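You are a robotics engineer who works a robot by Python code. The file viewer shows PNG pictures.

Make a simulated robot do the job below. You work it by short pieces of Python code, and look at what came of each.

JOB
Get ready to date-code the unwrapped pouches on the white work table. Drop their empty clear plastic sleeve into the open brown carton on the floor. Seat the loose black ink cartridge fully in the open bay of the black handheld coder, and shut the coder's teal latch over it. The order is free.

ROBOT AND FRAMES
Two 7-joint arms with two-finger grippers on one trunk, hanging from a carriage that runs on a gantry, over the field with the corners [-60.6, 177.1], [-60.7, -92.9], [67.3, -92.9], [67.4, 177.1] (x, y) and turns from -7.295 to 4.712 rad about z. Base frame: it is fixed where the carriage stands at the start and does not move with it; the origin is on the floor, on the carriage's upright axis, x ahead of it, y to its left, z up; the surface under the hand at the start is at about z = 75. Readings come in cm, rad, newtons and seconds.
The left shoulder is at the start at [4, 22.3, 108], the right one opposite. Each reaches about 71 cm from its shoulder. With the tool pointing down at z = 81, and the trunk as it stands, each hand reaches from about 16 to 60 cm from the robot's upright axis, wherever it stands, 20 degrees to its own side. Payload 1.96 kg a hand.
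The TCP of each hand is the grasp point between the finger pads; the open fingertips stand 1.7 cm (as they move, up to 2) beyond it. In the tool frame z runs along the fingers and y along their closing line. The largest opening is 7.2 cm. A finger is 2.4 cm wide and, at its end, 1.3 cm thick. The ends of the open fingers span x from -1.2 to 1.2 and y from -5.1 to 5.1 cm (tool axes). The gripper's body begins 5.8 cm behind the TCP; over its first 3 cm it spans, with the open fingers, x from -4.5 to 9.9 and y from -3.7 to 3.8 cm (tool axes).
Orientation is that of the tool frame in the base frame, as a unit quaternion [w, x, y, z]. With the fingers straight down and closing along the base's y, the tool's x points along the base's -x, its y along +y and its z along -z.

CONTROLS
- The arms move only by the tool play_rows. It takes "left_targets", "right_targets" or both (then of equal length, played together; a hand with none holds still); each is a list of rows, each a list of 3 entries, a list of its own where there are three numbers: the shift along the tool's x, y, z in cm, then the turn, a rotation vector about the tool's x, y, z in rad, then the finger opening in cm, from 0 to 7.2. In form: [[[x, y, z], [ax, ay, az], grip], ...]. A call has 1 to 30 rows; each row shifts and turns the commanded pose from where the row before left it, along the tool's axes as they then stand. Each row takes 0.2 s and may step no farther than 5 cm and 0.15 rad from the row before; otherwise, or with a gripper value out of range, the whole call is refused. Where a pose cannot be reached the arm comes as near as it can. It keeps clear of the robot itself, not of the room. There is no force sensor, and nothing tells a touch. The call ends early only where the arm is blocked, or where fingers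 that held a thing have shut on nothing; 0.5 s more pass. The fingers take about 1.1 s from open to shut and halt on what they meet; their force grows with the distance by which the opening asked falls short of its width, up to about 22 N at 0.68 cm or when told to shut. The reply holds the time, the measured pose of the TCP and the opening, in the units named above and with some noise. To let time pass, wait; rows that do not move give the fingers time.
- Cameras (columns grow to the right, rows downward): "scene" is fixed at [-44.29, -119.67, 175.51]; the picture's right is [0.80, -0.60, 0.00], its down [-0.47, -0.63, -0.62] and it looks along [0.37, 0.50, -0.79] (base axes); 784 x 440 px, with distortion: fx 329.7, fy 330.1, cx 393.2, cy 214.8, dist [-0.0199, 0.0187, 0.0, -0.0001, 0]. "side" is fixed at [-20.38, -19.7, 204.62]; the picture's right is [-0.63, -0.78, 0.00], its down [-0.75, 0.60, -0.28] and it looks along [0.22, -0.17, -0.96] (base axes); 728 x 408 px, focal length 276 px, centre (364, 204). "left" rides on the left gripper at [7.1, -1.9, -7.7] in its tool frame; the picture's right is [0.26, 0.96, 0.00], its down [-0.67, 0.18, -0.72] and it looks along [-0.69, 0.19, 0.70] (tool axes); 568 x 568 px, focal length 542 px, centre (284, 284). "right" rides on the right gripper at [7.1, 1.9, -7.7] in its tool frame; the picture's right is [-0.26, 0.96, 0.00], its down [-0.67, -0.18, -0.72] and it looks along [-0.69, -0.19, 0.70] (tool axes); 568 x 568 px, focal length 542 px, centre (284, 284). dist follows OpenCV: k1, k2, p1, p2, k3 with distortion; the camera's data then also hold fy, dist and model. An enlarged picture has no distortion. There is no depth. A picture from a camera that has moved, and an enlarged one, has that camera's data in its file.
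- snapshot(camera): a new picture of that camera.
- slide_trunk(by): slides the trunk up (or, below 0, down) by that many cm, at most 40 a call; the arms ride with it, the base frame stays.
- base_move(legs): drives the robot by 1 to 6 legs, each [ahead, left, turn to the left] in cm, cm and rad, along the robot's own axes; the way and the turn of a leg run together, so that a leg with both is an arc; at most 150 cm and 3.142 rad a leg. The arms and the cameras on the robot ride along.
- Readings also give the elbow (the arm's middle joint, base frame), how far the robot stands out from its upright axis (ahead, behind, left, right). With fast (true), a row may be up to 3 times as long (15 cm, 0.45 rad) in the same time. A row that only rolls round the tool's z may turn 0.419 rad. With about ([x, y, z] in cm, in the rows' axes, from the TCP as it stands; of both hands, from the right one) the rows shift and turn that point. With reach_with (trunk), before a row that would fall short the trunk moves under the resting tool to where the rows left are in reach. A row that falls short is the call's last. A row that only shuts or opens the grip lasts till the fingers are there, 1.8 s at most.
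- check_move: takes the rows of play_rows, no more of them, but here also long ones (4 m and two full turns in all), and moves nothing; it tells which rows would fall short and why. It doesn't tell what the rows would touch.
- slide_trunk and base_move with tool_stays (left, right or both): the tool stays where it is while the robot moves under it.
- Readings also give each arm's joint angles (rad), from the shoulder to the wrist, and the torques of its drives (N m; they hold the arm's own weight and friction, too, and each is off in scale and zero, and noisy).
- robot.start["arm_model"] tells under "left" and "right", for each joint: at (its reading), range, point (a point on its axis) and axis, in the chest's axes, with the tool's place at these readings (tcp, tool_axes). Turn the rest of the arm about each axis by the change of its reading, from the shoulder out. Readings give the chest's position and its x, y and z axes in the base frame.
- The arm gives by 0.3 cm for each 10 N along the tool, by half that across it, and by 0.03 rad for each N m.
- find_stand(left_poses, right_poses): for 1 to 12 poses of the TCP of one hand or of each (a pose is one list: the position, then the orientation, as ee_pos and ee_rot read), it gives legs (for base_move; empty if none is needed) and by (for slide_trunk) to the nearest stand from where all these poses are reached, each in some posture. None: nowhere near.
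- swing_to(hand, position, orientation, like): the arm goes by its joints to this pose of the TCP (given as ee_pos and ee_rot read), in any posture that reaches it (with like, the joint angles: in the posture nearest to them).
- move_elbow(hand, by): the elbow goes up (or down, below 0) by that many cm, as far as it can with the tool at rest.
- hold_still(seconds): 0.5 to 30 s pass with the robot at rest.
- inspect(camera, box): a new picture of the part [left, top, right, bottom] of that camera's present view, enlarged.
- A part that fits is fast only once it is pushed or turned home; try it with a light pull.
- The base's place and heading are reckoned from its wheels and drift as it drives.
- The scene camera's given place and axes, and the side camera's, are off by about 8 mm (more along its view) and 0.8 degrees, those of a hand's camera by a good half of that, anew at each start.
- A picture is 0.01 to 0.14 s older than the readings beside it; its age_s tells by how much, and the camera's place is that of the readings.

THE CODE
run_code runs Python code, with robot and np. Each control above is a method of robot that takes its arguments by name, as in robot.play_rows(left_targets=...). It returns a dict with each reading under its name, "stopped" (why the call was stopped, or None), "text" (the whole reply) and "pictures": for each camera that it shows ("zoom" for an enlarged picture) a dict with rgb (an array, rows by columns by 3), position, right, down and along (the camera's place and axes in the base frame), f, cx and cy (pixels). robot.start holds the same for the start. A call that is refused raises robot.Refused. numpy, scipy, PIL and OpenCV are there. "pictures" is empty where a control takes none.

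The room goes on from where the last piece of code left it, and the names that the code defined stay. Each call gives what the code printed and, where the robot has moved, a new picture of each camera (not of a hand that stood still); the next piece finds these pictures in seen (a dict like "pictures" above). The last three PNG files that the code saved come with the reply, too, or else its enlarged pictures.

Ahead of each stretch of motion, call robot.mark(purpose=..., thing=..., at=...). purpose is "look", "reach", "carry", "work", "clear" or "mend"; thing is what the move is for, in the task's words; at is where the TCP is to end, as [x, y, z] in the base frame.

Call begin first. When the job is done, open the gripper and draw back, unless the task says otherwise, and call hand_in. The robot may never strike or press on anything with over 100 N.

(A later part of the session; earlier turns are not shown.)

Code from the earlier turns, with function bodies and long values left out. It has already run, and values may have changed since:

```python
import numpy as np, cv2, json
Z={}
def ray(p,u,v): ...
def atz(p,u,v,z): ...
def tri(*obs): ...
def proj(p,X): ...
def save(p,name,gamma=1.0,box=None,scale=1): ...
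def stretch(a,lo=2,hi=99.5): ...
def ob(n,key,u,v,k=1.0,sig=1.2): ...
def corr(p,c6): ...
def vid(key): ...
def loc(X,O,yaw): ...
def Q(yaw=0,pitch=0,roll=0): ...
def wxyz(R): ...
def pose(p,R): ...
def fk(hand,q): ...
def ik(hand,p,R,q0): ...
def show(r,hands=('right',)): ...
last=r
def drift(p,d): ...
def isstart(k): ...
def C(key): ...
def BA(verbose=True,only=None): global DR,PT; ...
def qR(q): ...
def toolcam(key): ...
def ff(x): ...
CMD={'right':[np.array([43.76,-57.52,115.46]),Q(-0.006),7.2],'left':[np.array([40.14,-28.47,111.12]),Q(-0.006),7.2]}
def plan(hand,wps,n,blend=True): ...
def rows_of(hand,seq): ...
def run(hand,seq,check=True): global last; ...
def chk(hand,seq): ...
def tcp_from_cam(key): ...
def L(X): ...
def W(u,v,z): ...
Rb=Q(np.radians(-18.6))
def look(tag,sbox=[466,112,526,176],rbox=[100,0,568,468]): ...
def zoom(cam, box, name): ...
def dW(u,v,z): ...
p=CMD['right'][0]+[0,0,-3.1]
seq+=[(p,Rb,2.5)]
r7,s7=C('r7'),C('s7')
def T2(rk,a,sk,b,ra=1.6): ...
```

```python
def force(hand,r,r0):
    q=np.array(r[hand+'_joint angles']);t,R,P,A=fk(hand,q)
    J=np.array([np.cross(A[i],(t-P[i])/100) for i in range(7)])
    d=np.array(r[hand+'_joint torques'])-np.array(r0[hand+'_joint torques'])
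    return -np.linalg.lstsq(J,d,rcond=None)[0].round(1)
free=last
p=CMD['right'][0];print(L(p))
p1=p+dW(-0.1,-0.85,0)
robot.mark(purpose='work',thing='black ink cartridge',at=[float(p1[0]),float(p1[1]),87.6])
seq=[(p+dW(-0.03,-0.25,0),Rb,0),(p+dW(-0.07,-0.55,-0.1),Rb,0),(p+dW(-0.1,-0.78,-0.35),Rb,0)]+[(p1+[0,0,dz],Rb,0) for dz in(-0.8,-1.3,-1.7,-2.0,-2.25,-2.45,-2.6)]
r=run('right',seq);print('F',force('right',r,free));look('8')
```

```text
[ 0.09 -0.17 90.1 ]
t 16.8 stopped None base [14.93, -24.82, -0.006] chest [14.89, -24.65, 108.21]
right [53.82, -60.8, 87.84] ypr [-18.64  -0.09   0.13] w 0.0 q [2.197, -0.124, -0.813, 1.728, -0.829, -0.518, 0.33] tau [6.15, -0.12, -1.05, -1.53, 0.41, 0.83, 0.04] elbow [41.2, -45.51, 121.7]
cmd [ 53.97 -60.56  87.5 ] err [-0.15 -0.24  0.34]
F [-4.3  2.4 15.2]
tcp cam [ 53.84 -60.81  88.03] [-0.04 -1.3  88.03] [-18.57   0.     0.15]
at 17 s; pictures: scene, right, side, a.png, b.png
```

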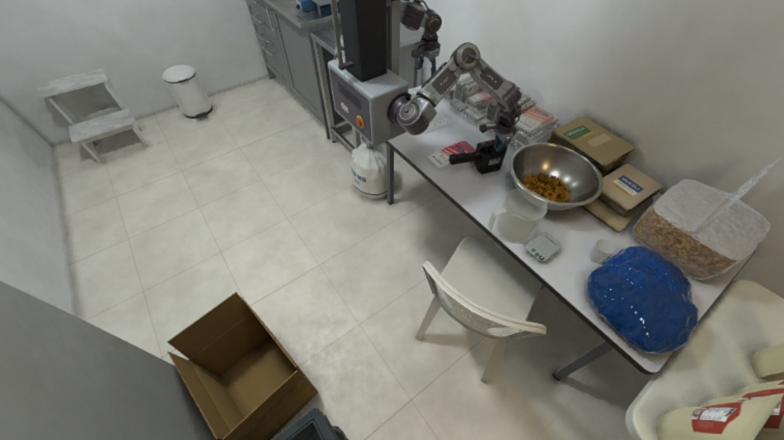

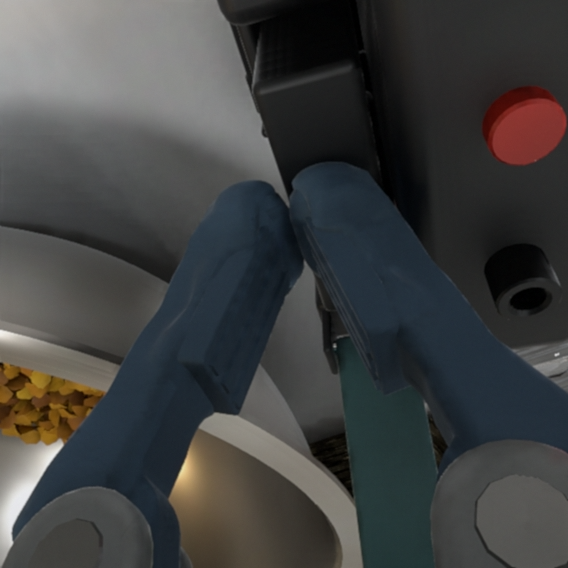

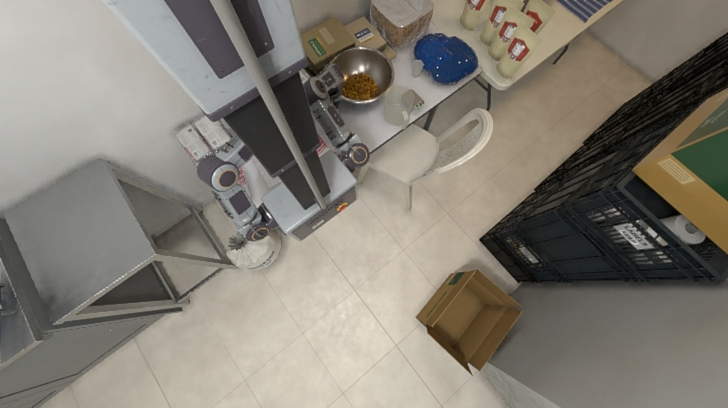

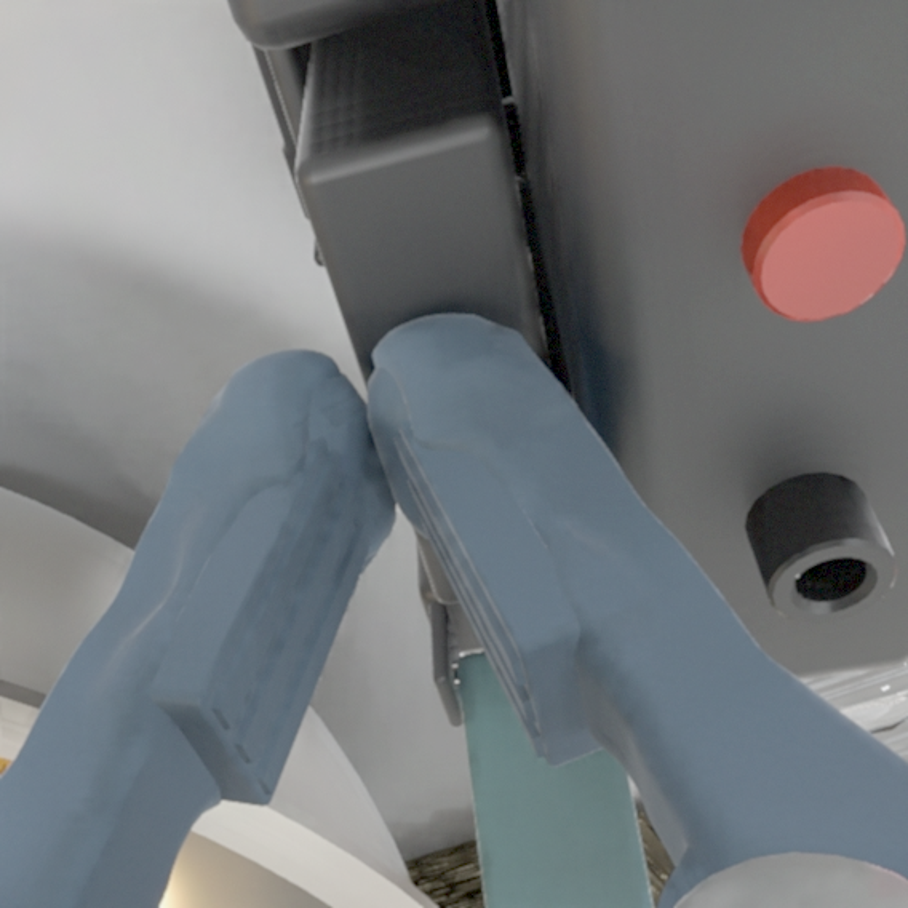

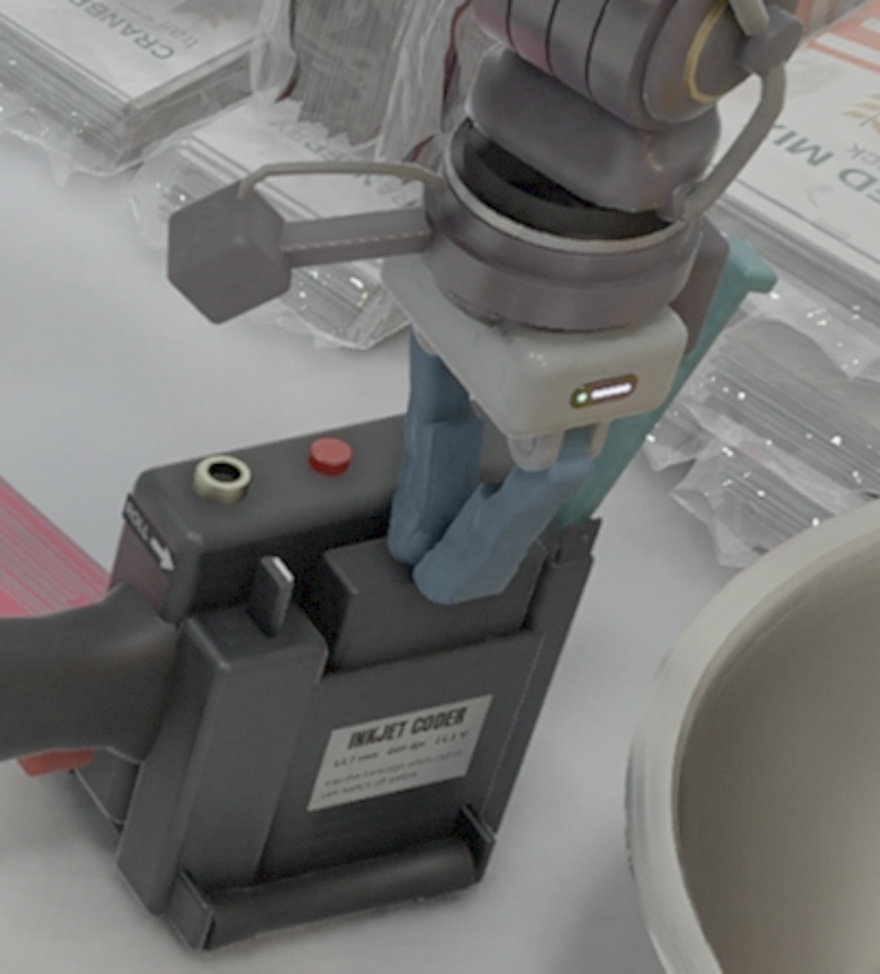

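```python
vv=-0.82
seq=plan('right',[(W(0,-1.02,93),Rb,0),(W(3.2,vv,98.6),Rb,0),(W(10.1,vv,98.9),Rb,0),(W(9.9,vv,95.1),Rb,0)],13)
print([tuple(L(a[0])[[0,2]]) for a in seq])
e=seq[-1][0]
robot.mark(purpose='reach',thing="coder's teal latch",at=[float(a) for a in e])
r=run('right',seq);look('9',sbox=[466,112,536,176],rbox=[0,0,568,568])
```

```text
[(np.float64(0.0), np.float64(88.12)), (np.float64(0.04), np.float64(89.16)), (np.float64(0.15), np.float64(90.6)), (np.float64(0.4), np.float64(92.35)), (np.float64(0.93), np.float64(94.31)), (np.float64(1.89), np.float64(96.26)), (np.float64(3.47), np.float64(97.82)), (np.float64(5.49), np.float64(98.62)), (np.float64(7.51), np.float64(98.72)), (np.float64(9.1), np.float64(98.01)), (np.float64(9.77), np.float64(96.75)), (np.float64(9.91), np.float64(95.71)), (np.float64(9.9), np.float64(95.1))]
t 20.0 stopped None base [14.94, -24.82, -0.006] chest [14.89, -24.6, 108.17]
right [63.38, -63.5, 94.77] ypr [-18.64  -0.09   0.13] w 0.0 q [2.161, 0.201, -0.592, 1.0, -0.833, -1.045, 0.576] tau [12.38, -2.53, -1.32, -3.52, -0.12, 0.07, -0.02] elbow [40.95, -53.85, 120.09]
cmd [ 63.41 -63.57  95.1 ] err [-0.03  0.07 -0.33]
tcp cam [ 63.44 -63.58  95.1 ] [ 9.93 -0.83 95.1 ] [-18.71   0.06   0.01]
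at 20 s; pictures: scene, right, side, a.png, b.png
```

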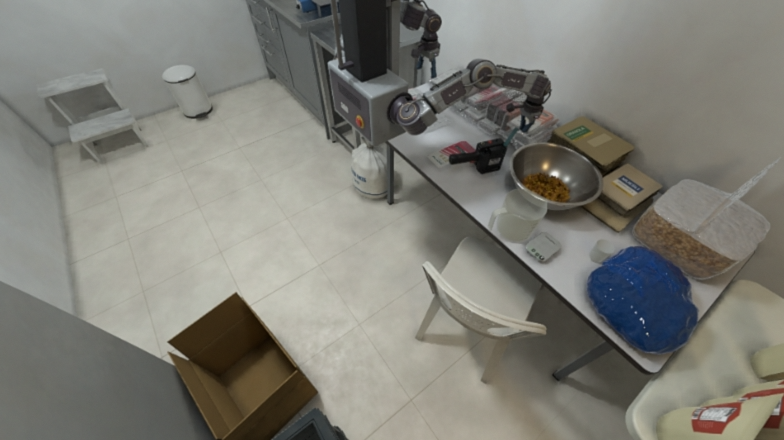

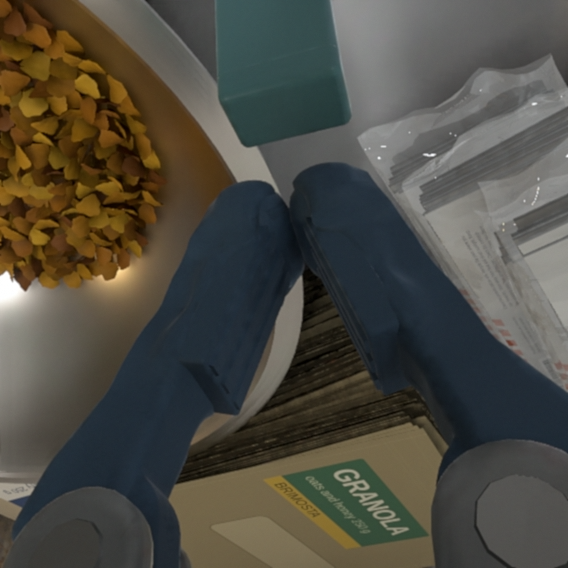

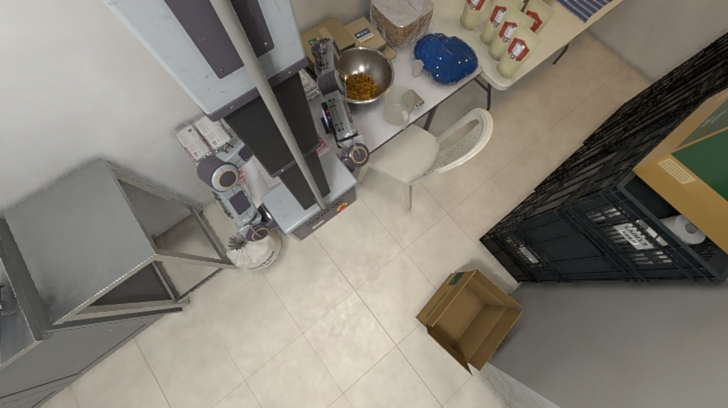

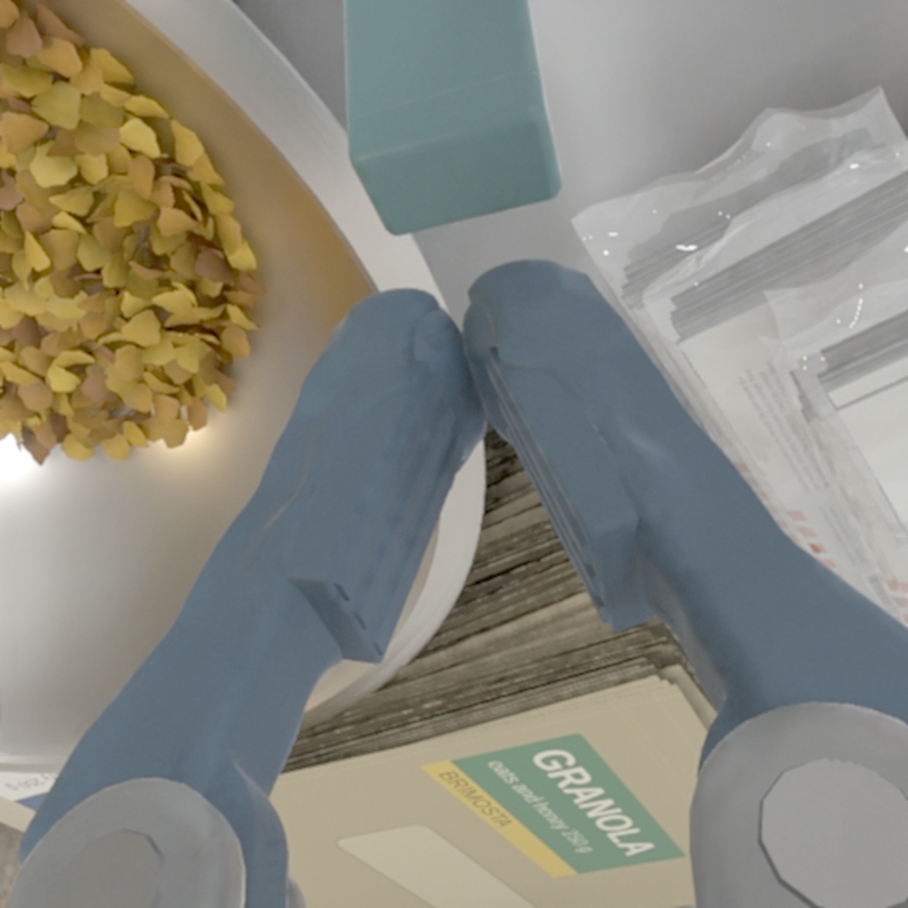

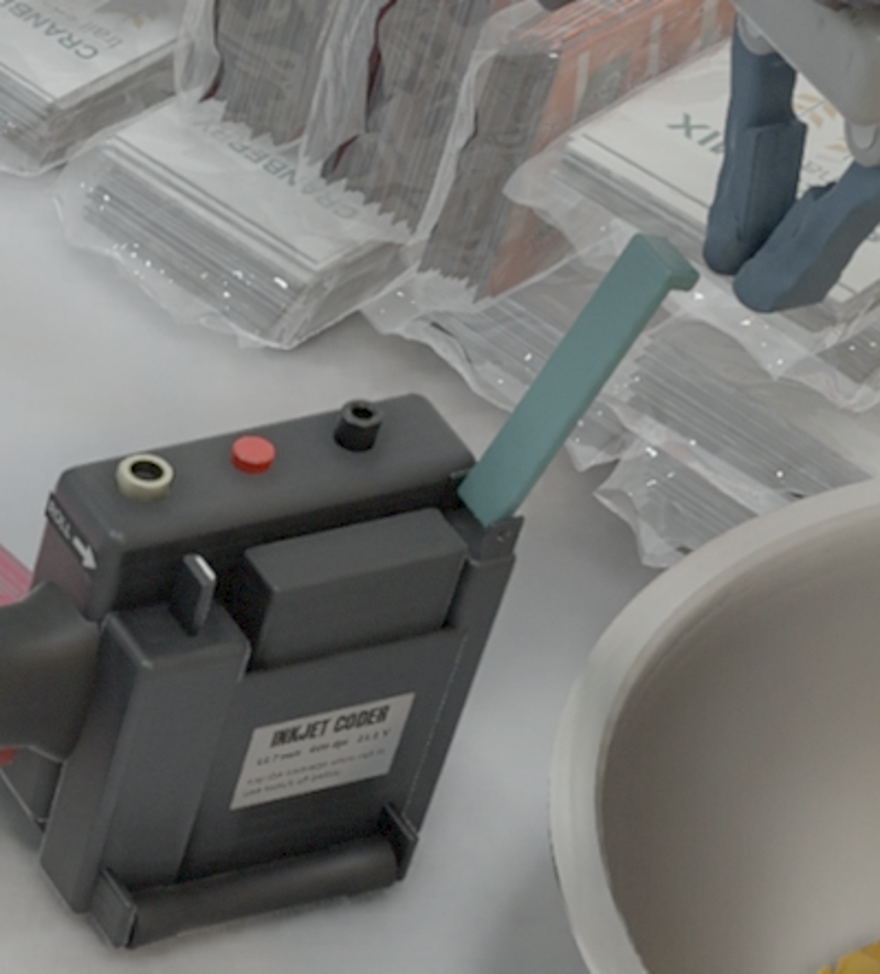

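```python
r9=C('r9')
print([L(atz(r9,u/1.6,v/1.6,94.27)) for u,v in[(392,234),(558,196)]])
print('red',L(atz(C('s9'),200+254/2.2,449/2.2,87.61)))
def arc(th,s):
    th=np.radians(th);n=0.25
    return W(4.05-s*np.cos(th)+n*np.sin(th)+1.2,vv,86.6+s*np.sin(th)+n*np.cos(th)+1.9)
def sof(th): return 6.6+0.6*(90-th)/90
robot.mark(purpose='work',thing="coder's teal latch",at=[float(a) for a in arc(0,7.2)])
seq=[(W(u,vv,95.1),Rb,0) for u in(9.5,8.9,8.2,7.4,6.5)]+[(arc(t,sof(t)),Rb,0) for t in(90,82,74,66,58,50,43,38,35)]
free=last
r=run('right',seq);look('10',sbox=[466,112,530,176],rbox=[0,0,568,568])
print('red',L(atz(C('s10'),200+254/2.2,449/2.2,87.61)))
```

```text
[array([ 7.81, -1.14, 94.27]), array([ 7.83,  0.56, 94.27])]
red [-1.52  2.94 87.61]
t 23.3 stopped None base [14.94, -24.82, -0.006] chest [14.89, -24.6, 108.21]
right [53.69, -60.41, 92.48] ypr [-18.64  -0.11   0.02] w 0.0 q [2.299, -0.169, -0.874, 1.742, -0.913, -0.618, 0.365] tau [10.1, -1.02, -2.82, -2.32, 0.07, 0.07, 0.02] elbow [39.31, -44.71, 124.06]
cmd [ 53.74 -60.28  92.7 ] err [-0.05 -0.13 -0.22]
tcp cam [ 53.62 -60.25  92.77] [-0.44 -0.84 92.77] [-18.49  -0.01   0.09]
red [-2.72  3.31 87.61]
at 23 s; pictures: scene, right, side, a.png, b.png
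```

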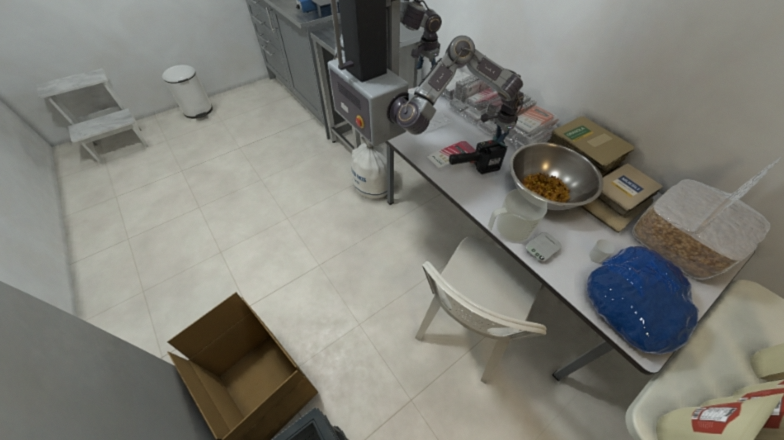

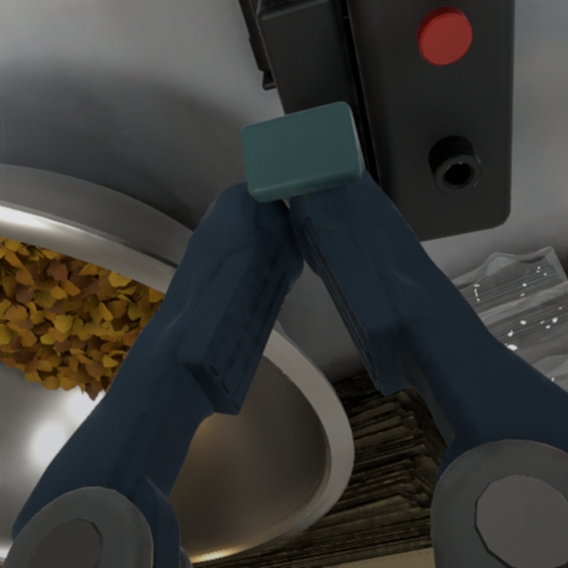

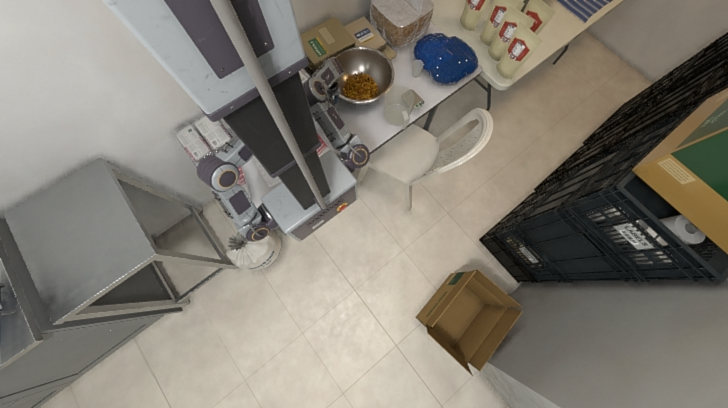

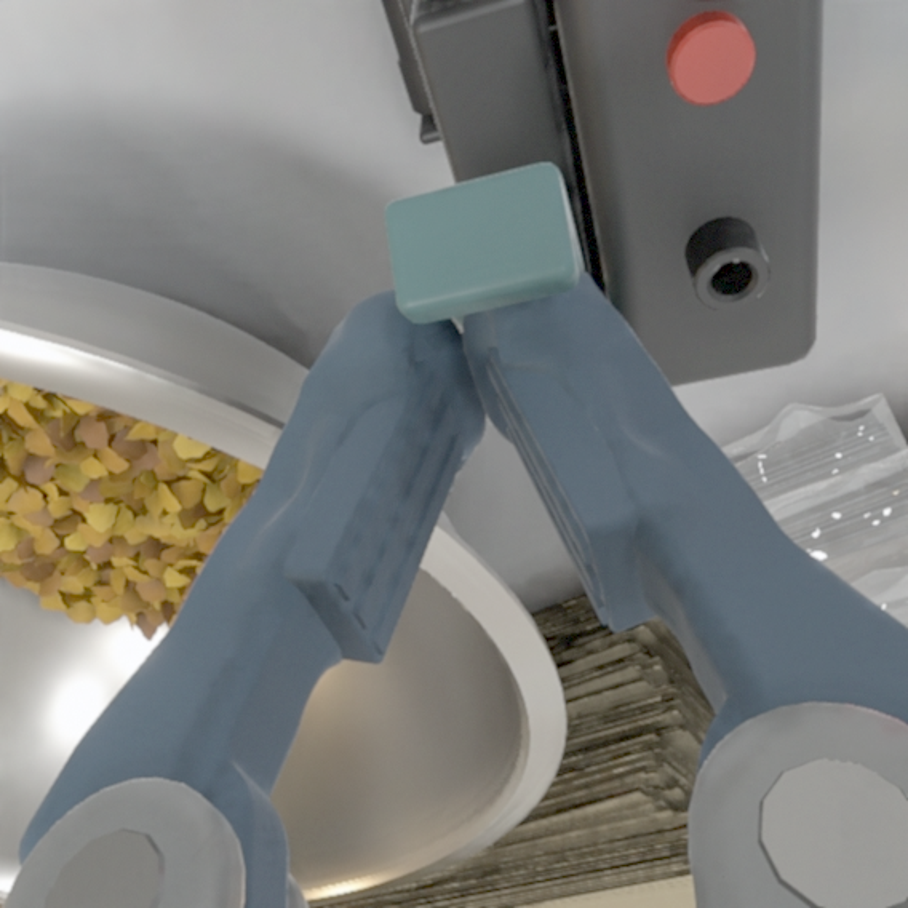

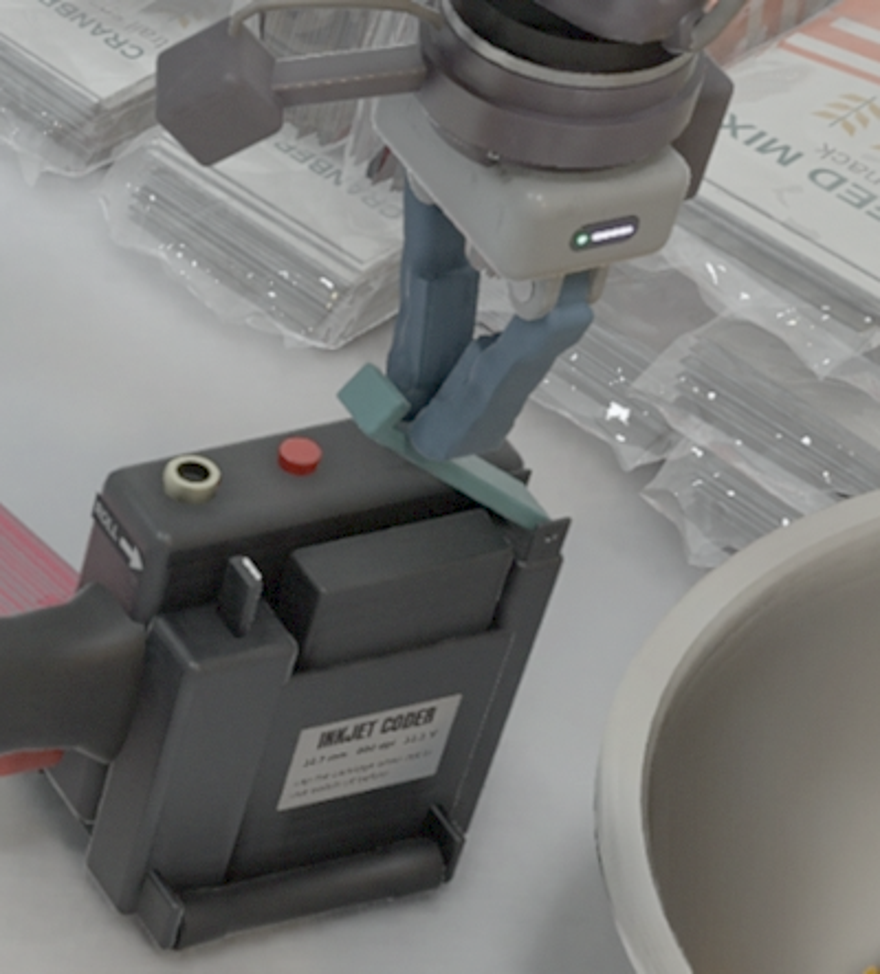

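```python
print('red',L(atz(C('s10'),200+300/2.2,450/2.2,87.61)))
free=last;vv=-0.76
seq=[(arc(t,s_),Rb,0) for t,s_ in((31,7.0),(25,7.1),(19,7.2),(13,7.3),(8,7.35),(4,7.4),(1.5,7.4),(0,7.4))]
e=seq[-1][0]
seq+=[(e+[0,0,-0.17],Rb,0),(e+[0,0,-0.3],Rb,0)]
r=run('right',seq);print('F',force('right',r,free));look('11',sbox=[466,112,530,176],rbox=[0,0,568,568])
zoom('scene',[478,136,510,162],'s11b');save(Z['s11b'],'c.png',0.55,scale=1.5)
```

```text
red [-1.53  2.9  87.61]
t 25.6 stopped None base [14.93, -24.82, -0.006] chest [14.89, -24.62, 108.23]
right [51.89, -59.67, 88.6] ypr [-18.64  -0.09   0.13] w 0.0 q [2.231, -0.201, -0.855, 1.848, -0.867, -0.478, 0.305] tau [8.09, -0.88, -2.03, -1.63, 0.27, 0.51, -0.03] elbow [40.43, -44.13, 122.7]
cmd [ 52.02 -59.63  88.45] err [-0.13 -0.04  0.15]
F [-1.   0.6  6.5]
tcp cam [ 52.04 -59.66  88.83] [-2.12 -0.79 88.83] [-18.48   0.07  -0.03]
at 26 s; pictures: scene, right, side, a.png, b.png, c.png
```

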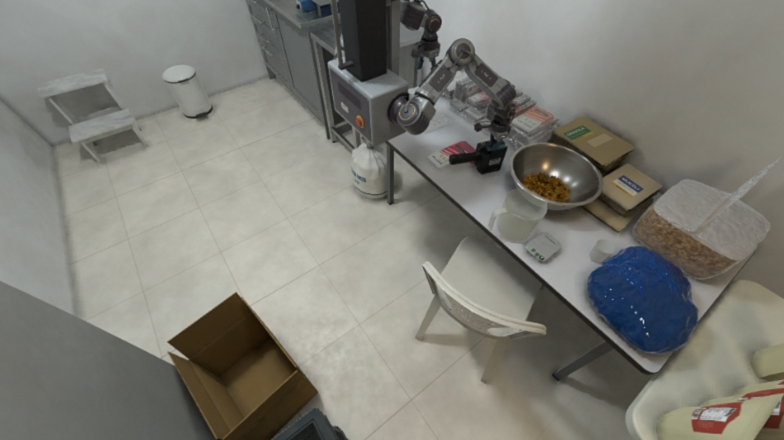

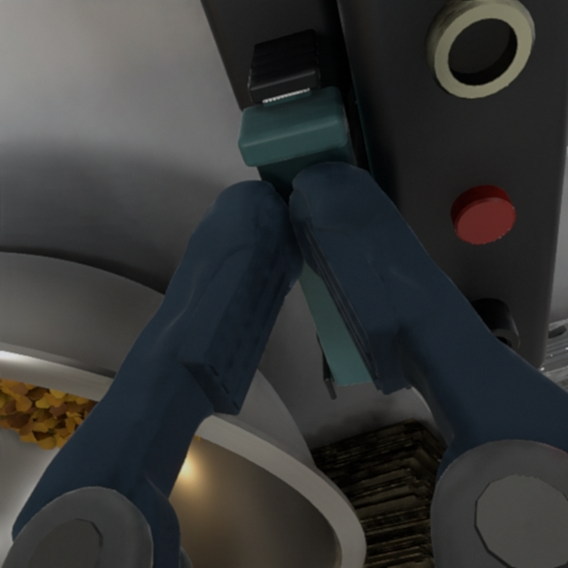

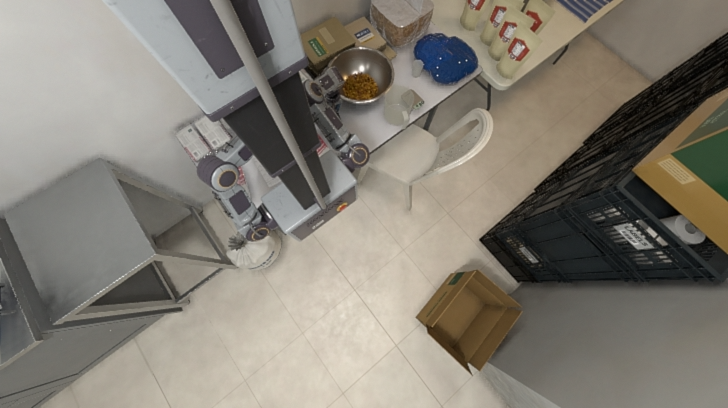

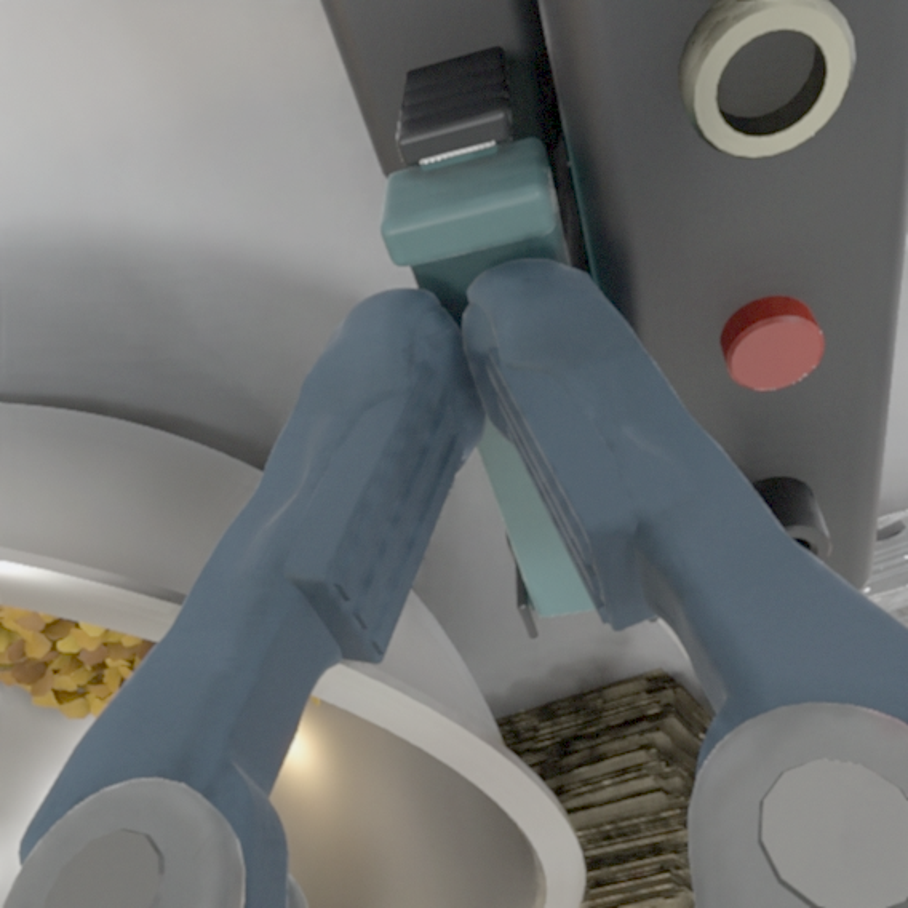

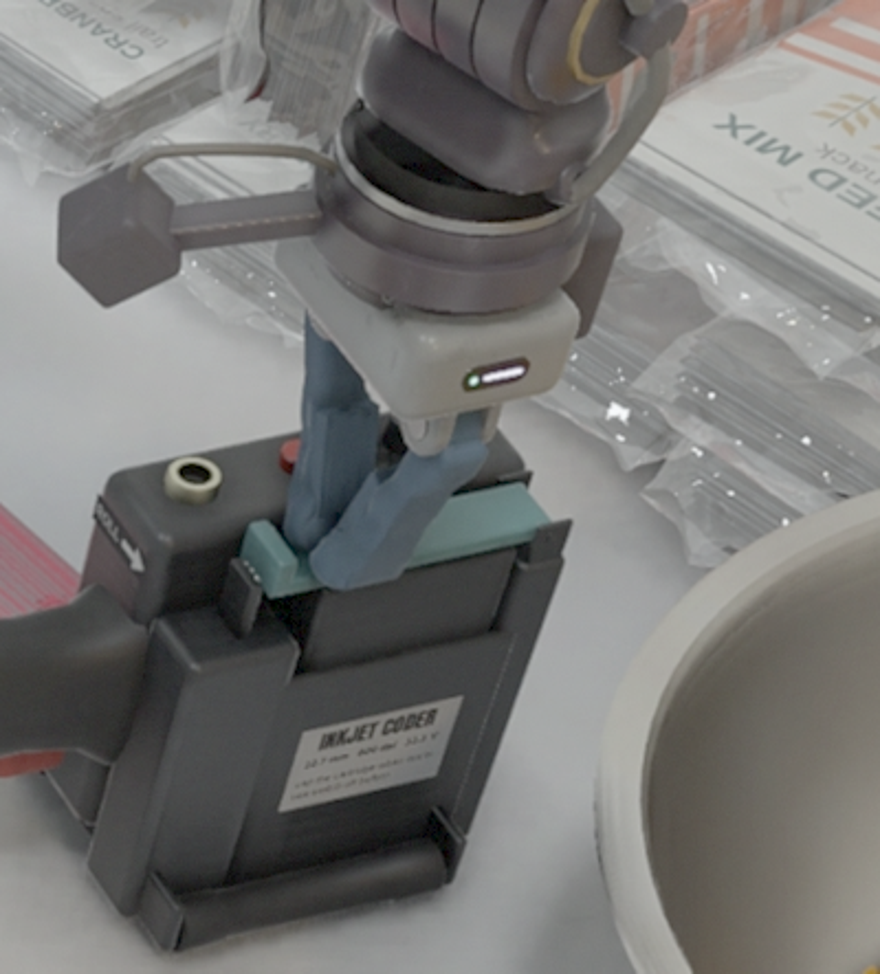

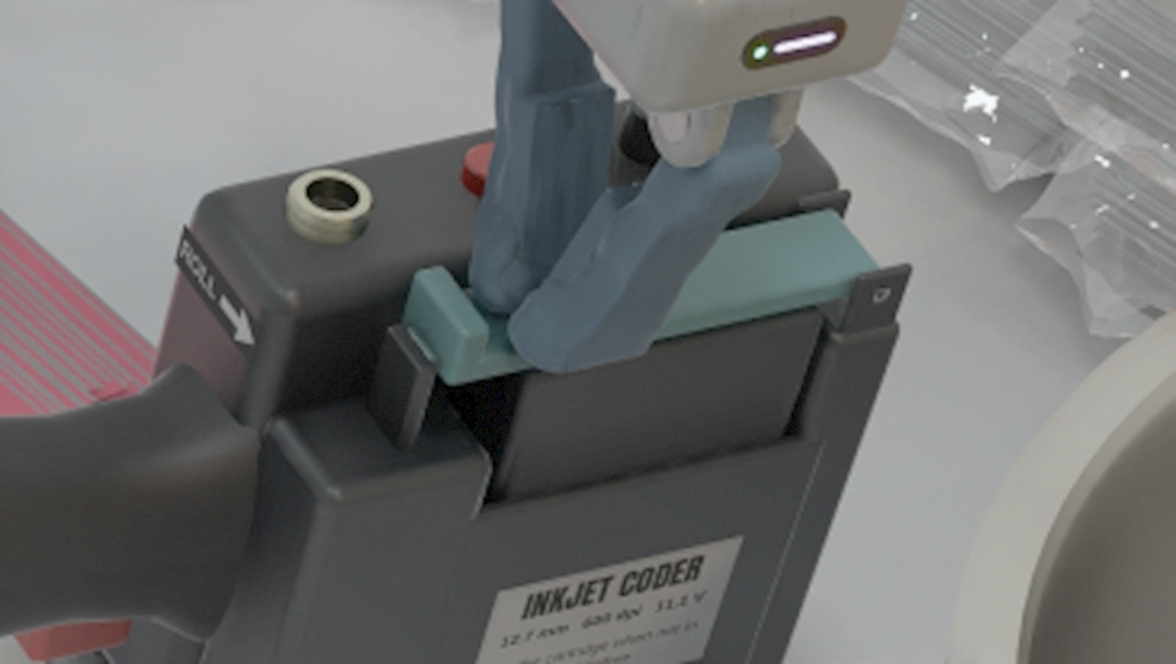

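```python
def atv(p,u,v,vp):
    o,d=ray(p,u,v);n=dW(0,1,0);t=(W(0,vp,0)-o)@n/(d@n);return L(o+t*d)
sb_=C('s11b')
print('latch lower edge',[atv(sb_,u/1.5,v/1.5,-1.1) for u,v in[(448,386),(660,341),(845,299)]])
print('wall top',[atv(sb_,u/1.5,v/1.5,-1.55) for u,v in[(485,513),(820,442)]])
e=CMD['right'][0]
r=run('right',[(e+[0,0,-0.13],Rb,0),(e+[0,0,-0.26],Rb,0)]);print('F',force('right',r,free))
zoom('scene',[478,136,510,162],'s12b');save(Z['s12b'],'c.png',0.55,scale=1.5)
zoom('right',[0,0,568,568],'r12');save(Z['r12'],'a.png',0.5,scale=1.6)
```

```text
latch lower edge [array([-4.23, -1.1 , 86.27]), array([-0.  , -1.1 , 86.22]), array([ 3.71, -1.1 , 86.25])]
wall top [array([-2.97, -1.55, 83.36]), array([ 3.86, -1.55, 83.25])]
t 26.6 stopped None base [14.93, -24.82, -0.006] chest [14.89, -24.63, 108.22]
right [51.88, -59.71, 88.59] ypr [-18.53   0.13   0.09] w 0.0 q [2.231, -0.199, -0.855, 1.847, -0.867, -0.48, 0.305] tau [6.88, -0.33, -1.33, -1.53, 0.35, 0.78, 0.07] elbow [40.43, -44.13, 122.7]
cmd [ 52.02 -59.63  88.19] err [-0.14 -0.08  0.4 ]
F [-2.5  1.1 11.3]
at 27 s; pictures: scene, side, c.png, a.png
```

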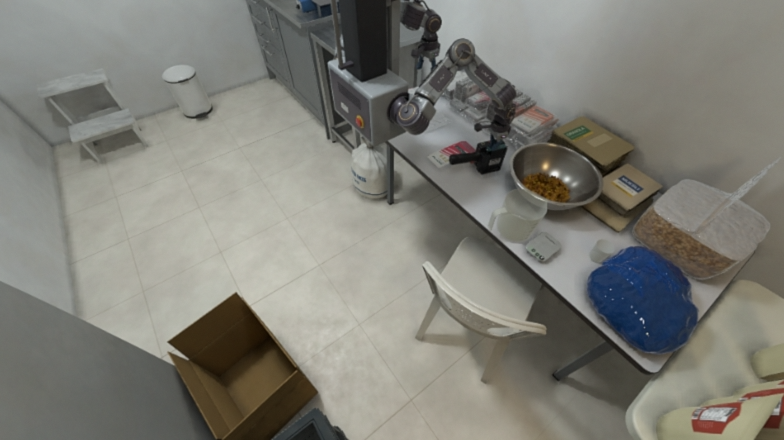

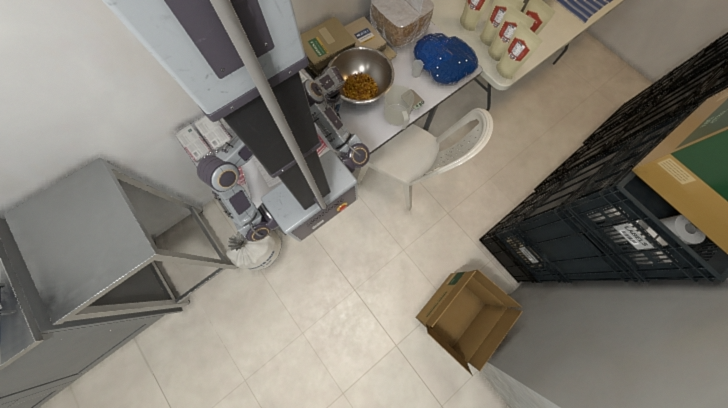

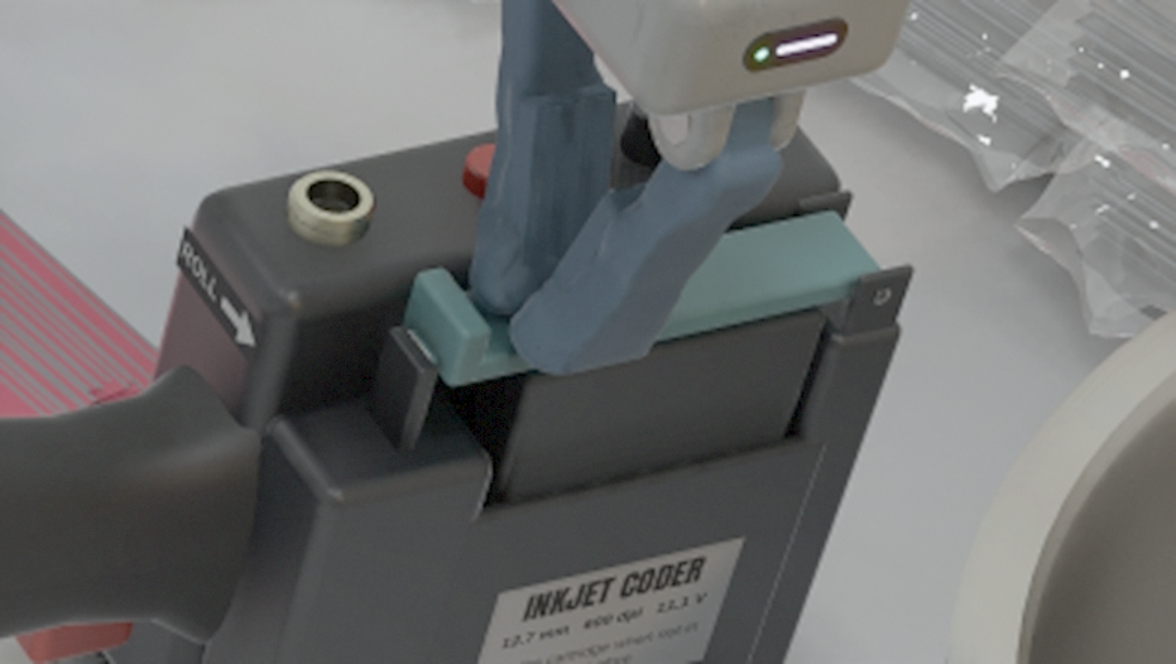

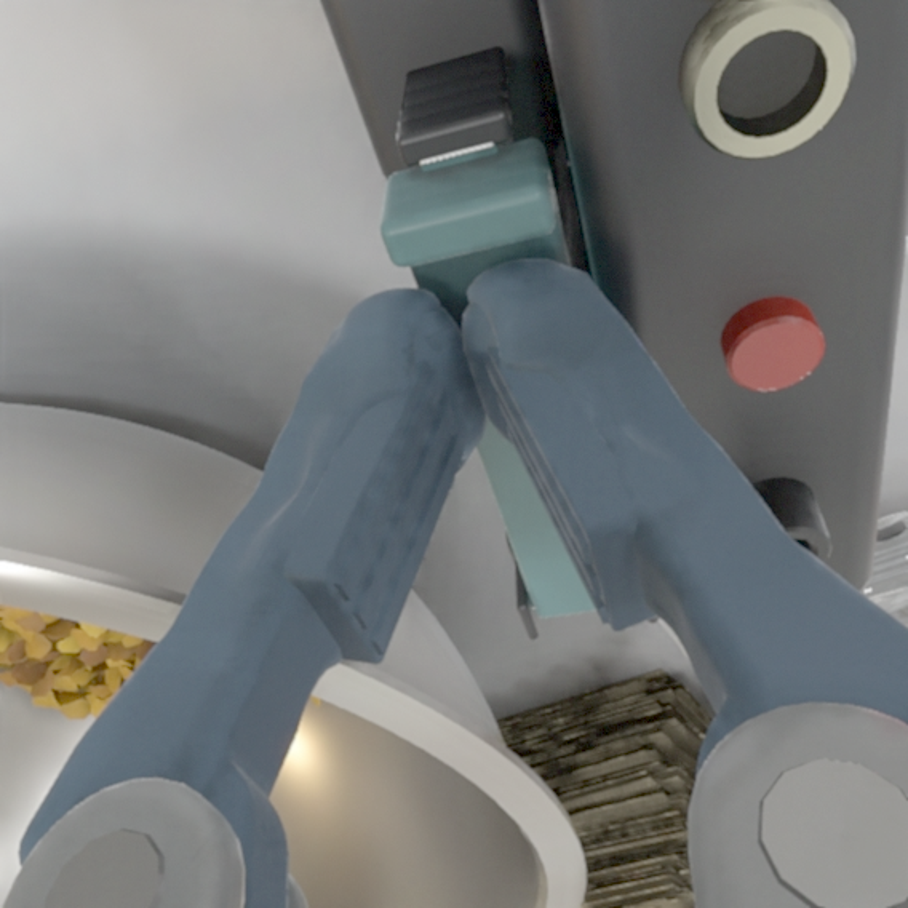

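```python
p=CMD['right'][0];tgt=np.array([44.0,-56.0,107.0])
robot.mark(purpose='clear',thing="coder's teal latch",at=list(tgt))
seq=plan('right',[(p+[0,0,4],Rb,0),(p+[0,0,9],Rb,0),(tgt,Rb,7.2)],9)
print([(L(a[0]).tolist(),round(a[2],1)) for a in seq])
r=run('right',seq)
zoom('scene',[478,136,510,162],'s13b');save(Z['s13b'],'c.png',0.55,scale=1.5)
zoom('right',[130,0,410,280],'r13');save(Z['r13'],'a.png',0.5,scale=1.6)
s2,l2=C('s_sl2'),C('l2_sl')
for a,b in[((335,222),(711,49)),((413,178),(672,143)),((462,178),(637,185))]:
    print(tri((s2,a[0]/1.4,a[1]/1.4),(l2,b[0]/1.3,b[1]/1.3)))
```

```text
[([-2.15, -0.76, 89.3], 0.0), ([-2.15, -0.76, 91.33], 0.0), ([-2.15, -0.76, 94.13], 0.0), ([-3.14, -0.66, 97.19], 0.8), ([-5.07, -0.48, 100.02], 2.4), ([-7.09, -0.28, 102.57], 4.1), ([-8.87, -0.11, 104.67], 5.5), ([-10.19, 0.02, 106.19], 6.6), ([-10.91, 0.09, 107.0], 7.2)]
t 29.2 stopped None base [14.94, -24.82, -0.006] chest [14.98, -24.55, 108.11]
right [44.24, -56.26, 106.55] ypr [-18.64  -0.21   0.15] w 7.23 q [2.964, -0.318, -0.77, 2.075, -0.744, -1.031, 0.232] tau [6.29, -0.43, -1.4, -3.86, -0.13, -0.05, 0.04] elbow [25.59, -40.47, 132.76]
cmd [ 44. -56. 107.] err [ 0.24 -0.26 -0.45]
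(array([ 44.28, -12.27,  75.62]), [0.02, 0.02])
(array([ 46.57, -12.19,  75.81]), [0.05, 0.05])
(array([ 47.95, -12.33,  75.31]), [0.05, 0.05])
at 29 s; pictures: scene, right, side, c.png, a.png
```

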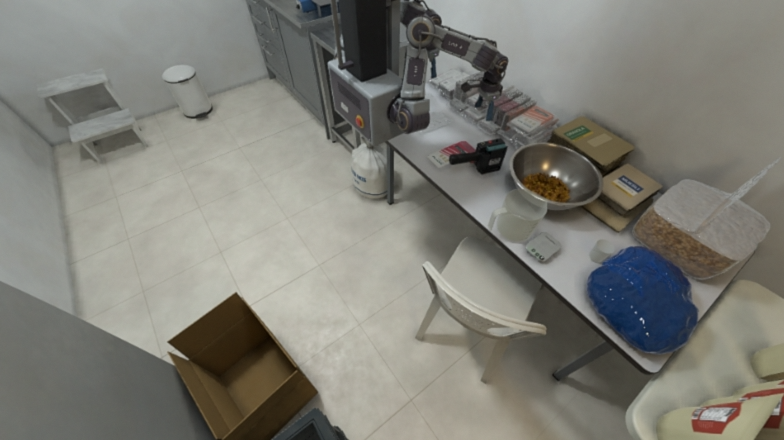

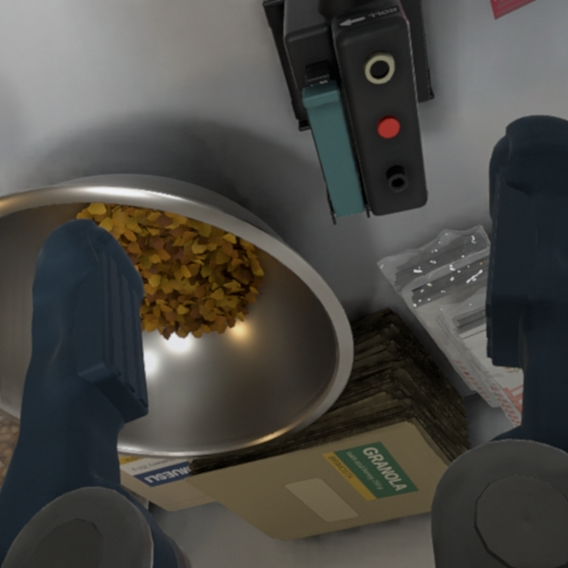

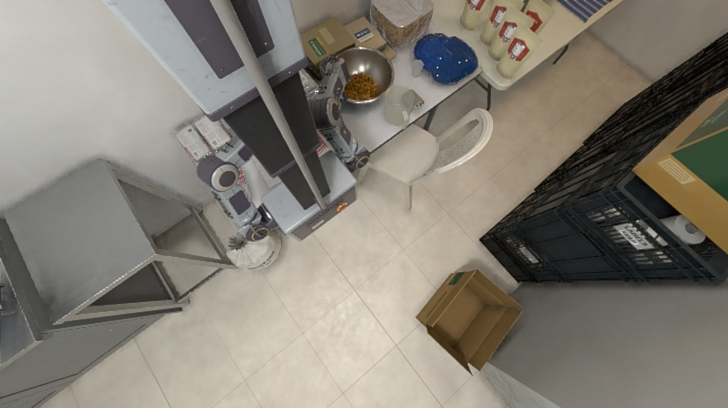

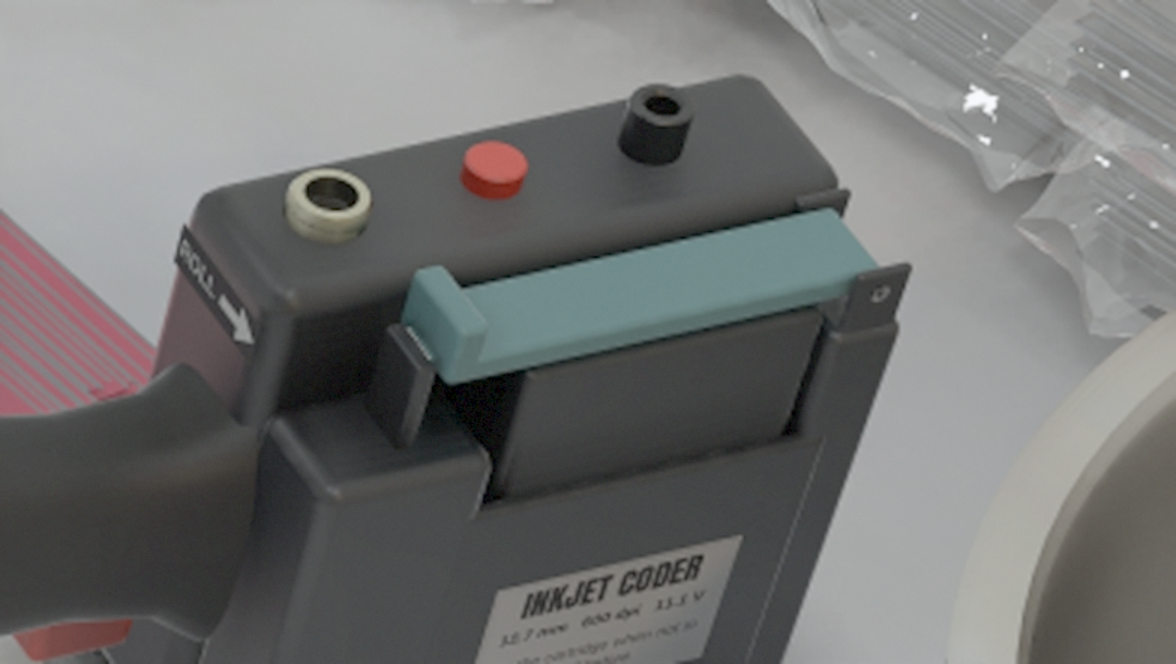

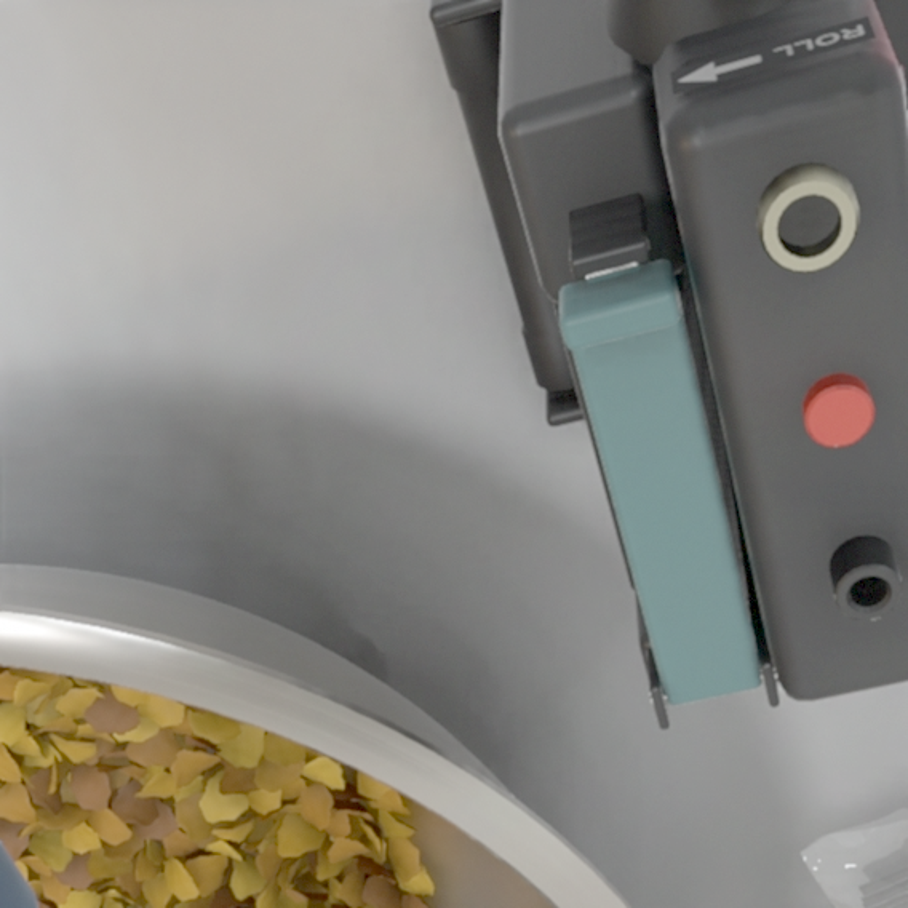

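```python
print(r['left_ee_pos'],r['left_ee_rot'])
Rs=Q(np.radians(-95));sl=np.array([54.0,-18.9,76.9])
robot.mark(purpose='reach',thing='empty clear plastic sleeve',at=list(sl))
seq=plan('left',[([53,-19.5,95],Q(np.radians(-85)),7.2),([54,-18.9,79.5],Rs,7.2)],20)
rows=rows_of('left',seq);print(max(np.linalg.norm(a[0]) for a in rows),max(np.linalg.norm(a[1]) for a in rows))
t=robot.check_move(left_targets=rows)['text'];print(t)
if 'every row' in t:
    r=run('left',seq)
    def lookl(tag,sbox=[395,80,465,140]):
        zoom('left',[0,0,568,568],'l'+tag);zoom('scene',sbox,'s'+tag)
        save(Z['l'+tag],'a.png',0.8,scale=1.6);save(Z['s'+tag],'b.png',0.8,box=(130,0,660,443),scale=2)
        t,R=tcp_from_cam('l'+tag);print('tcp cam',t.round(2),(R*Q(0).inv()).as_euler('ZYX',degrees=True).round(2))
    lookl('14')
```

```text
[40.17, -28.36, 111.14] [0.0, 0.003, 1.0, 0.0]
2.546904464879581 0.1279696035690019
every row is in reach
t 33.6 stopped None base [14.94, -24.82, -0.006] chest [14.97, -24.55, 108.06]
left [54.05, -18.88, 79.4] ypr [-95.19  -0.08  -0.08] w 7.21 q [2.115, -0.199, 0.456, 1.642, 0.321, -0.466, -1.395] tau [9.46, 2.34, 2.0, -4.03, -0.1, -0.05, 0.02] elbow [42.05, -8.59, 119.19]
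cmd [ 54.  -18.9  79.5] err [ 0.05  0.02 -0.1 ]
tcp cam [ 53.9  -18.86  79.51] [-95.17  -0.03  -0.09]
at 34 s; pictures: scene, left, side, a.png, b.png
```

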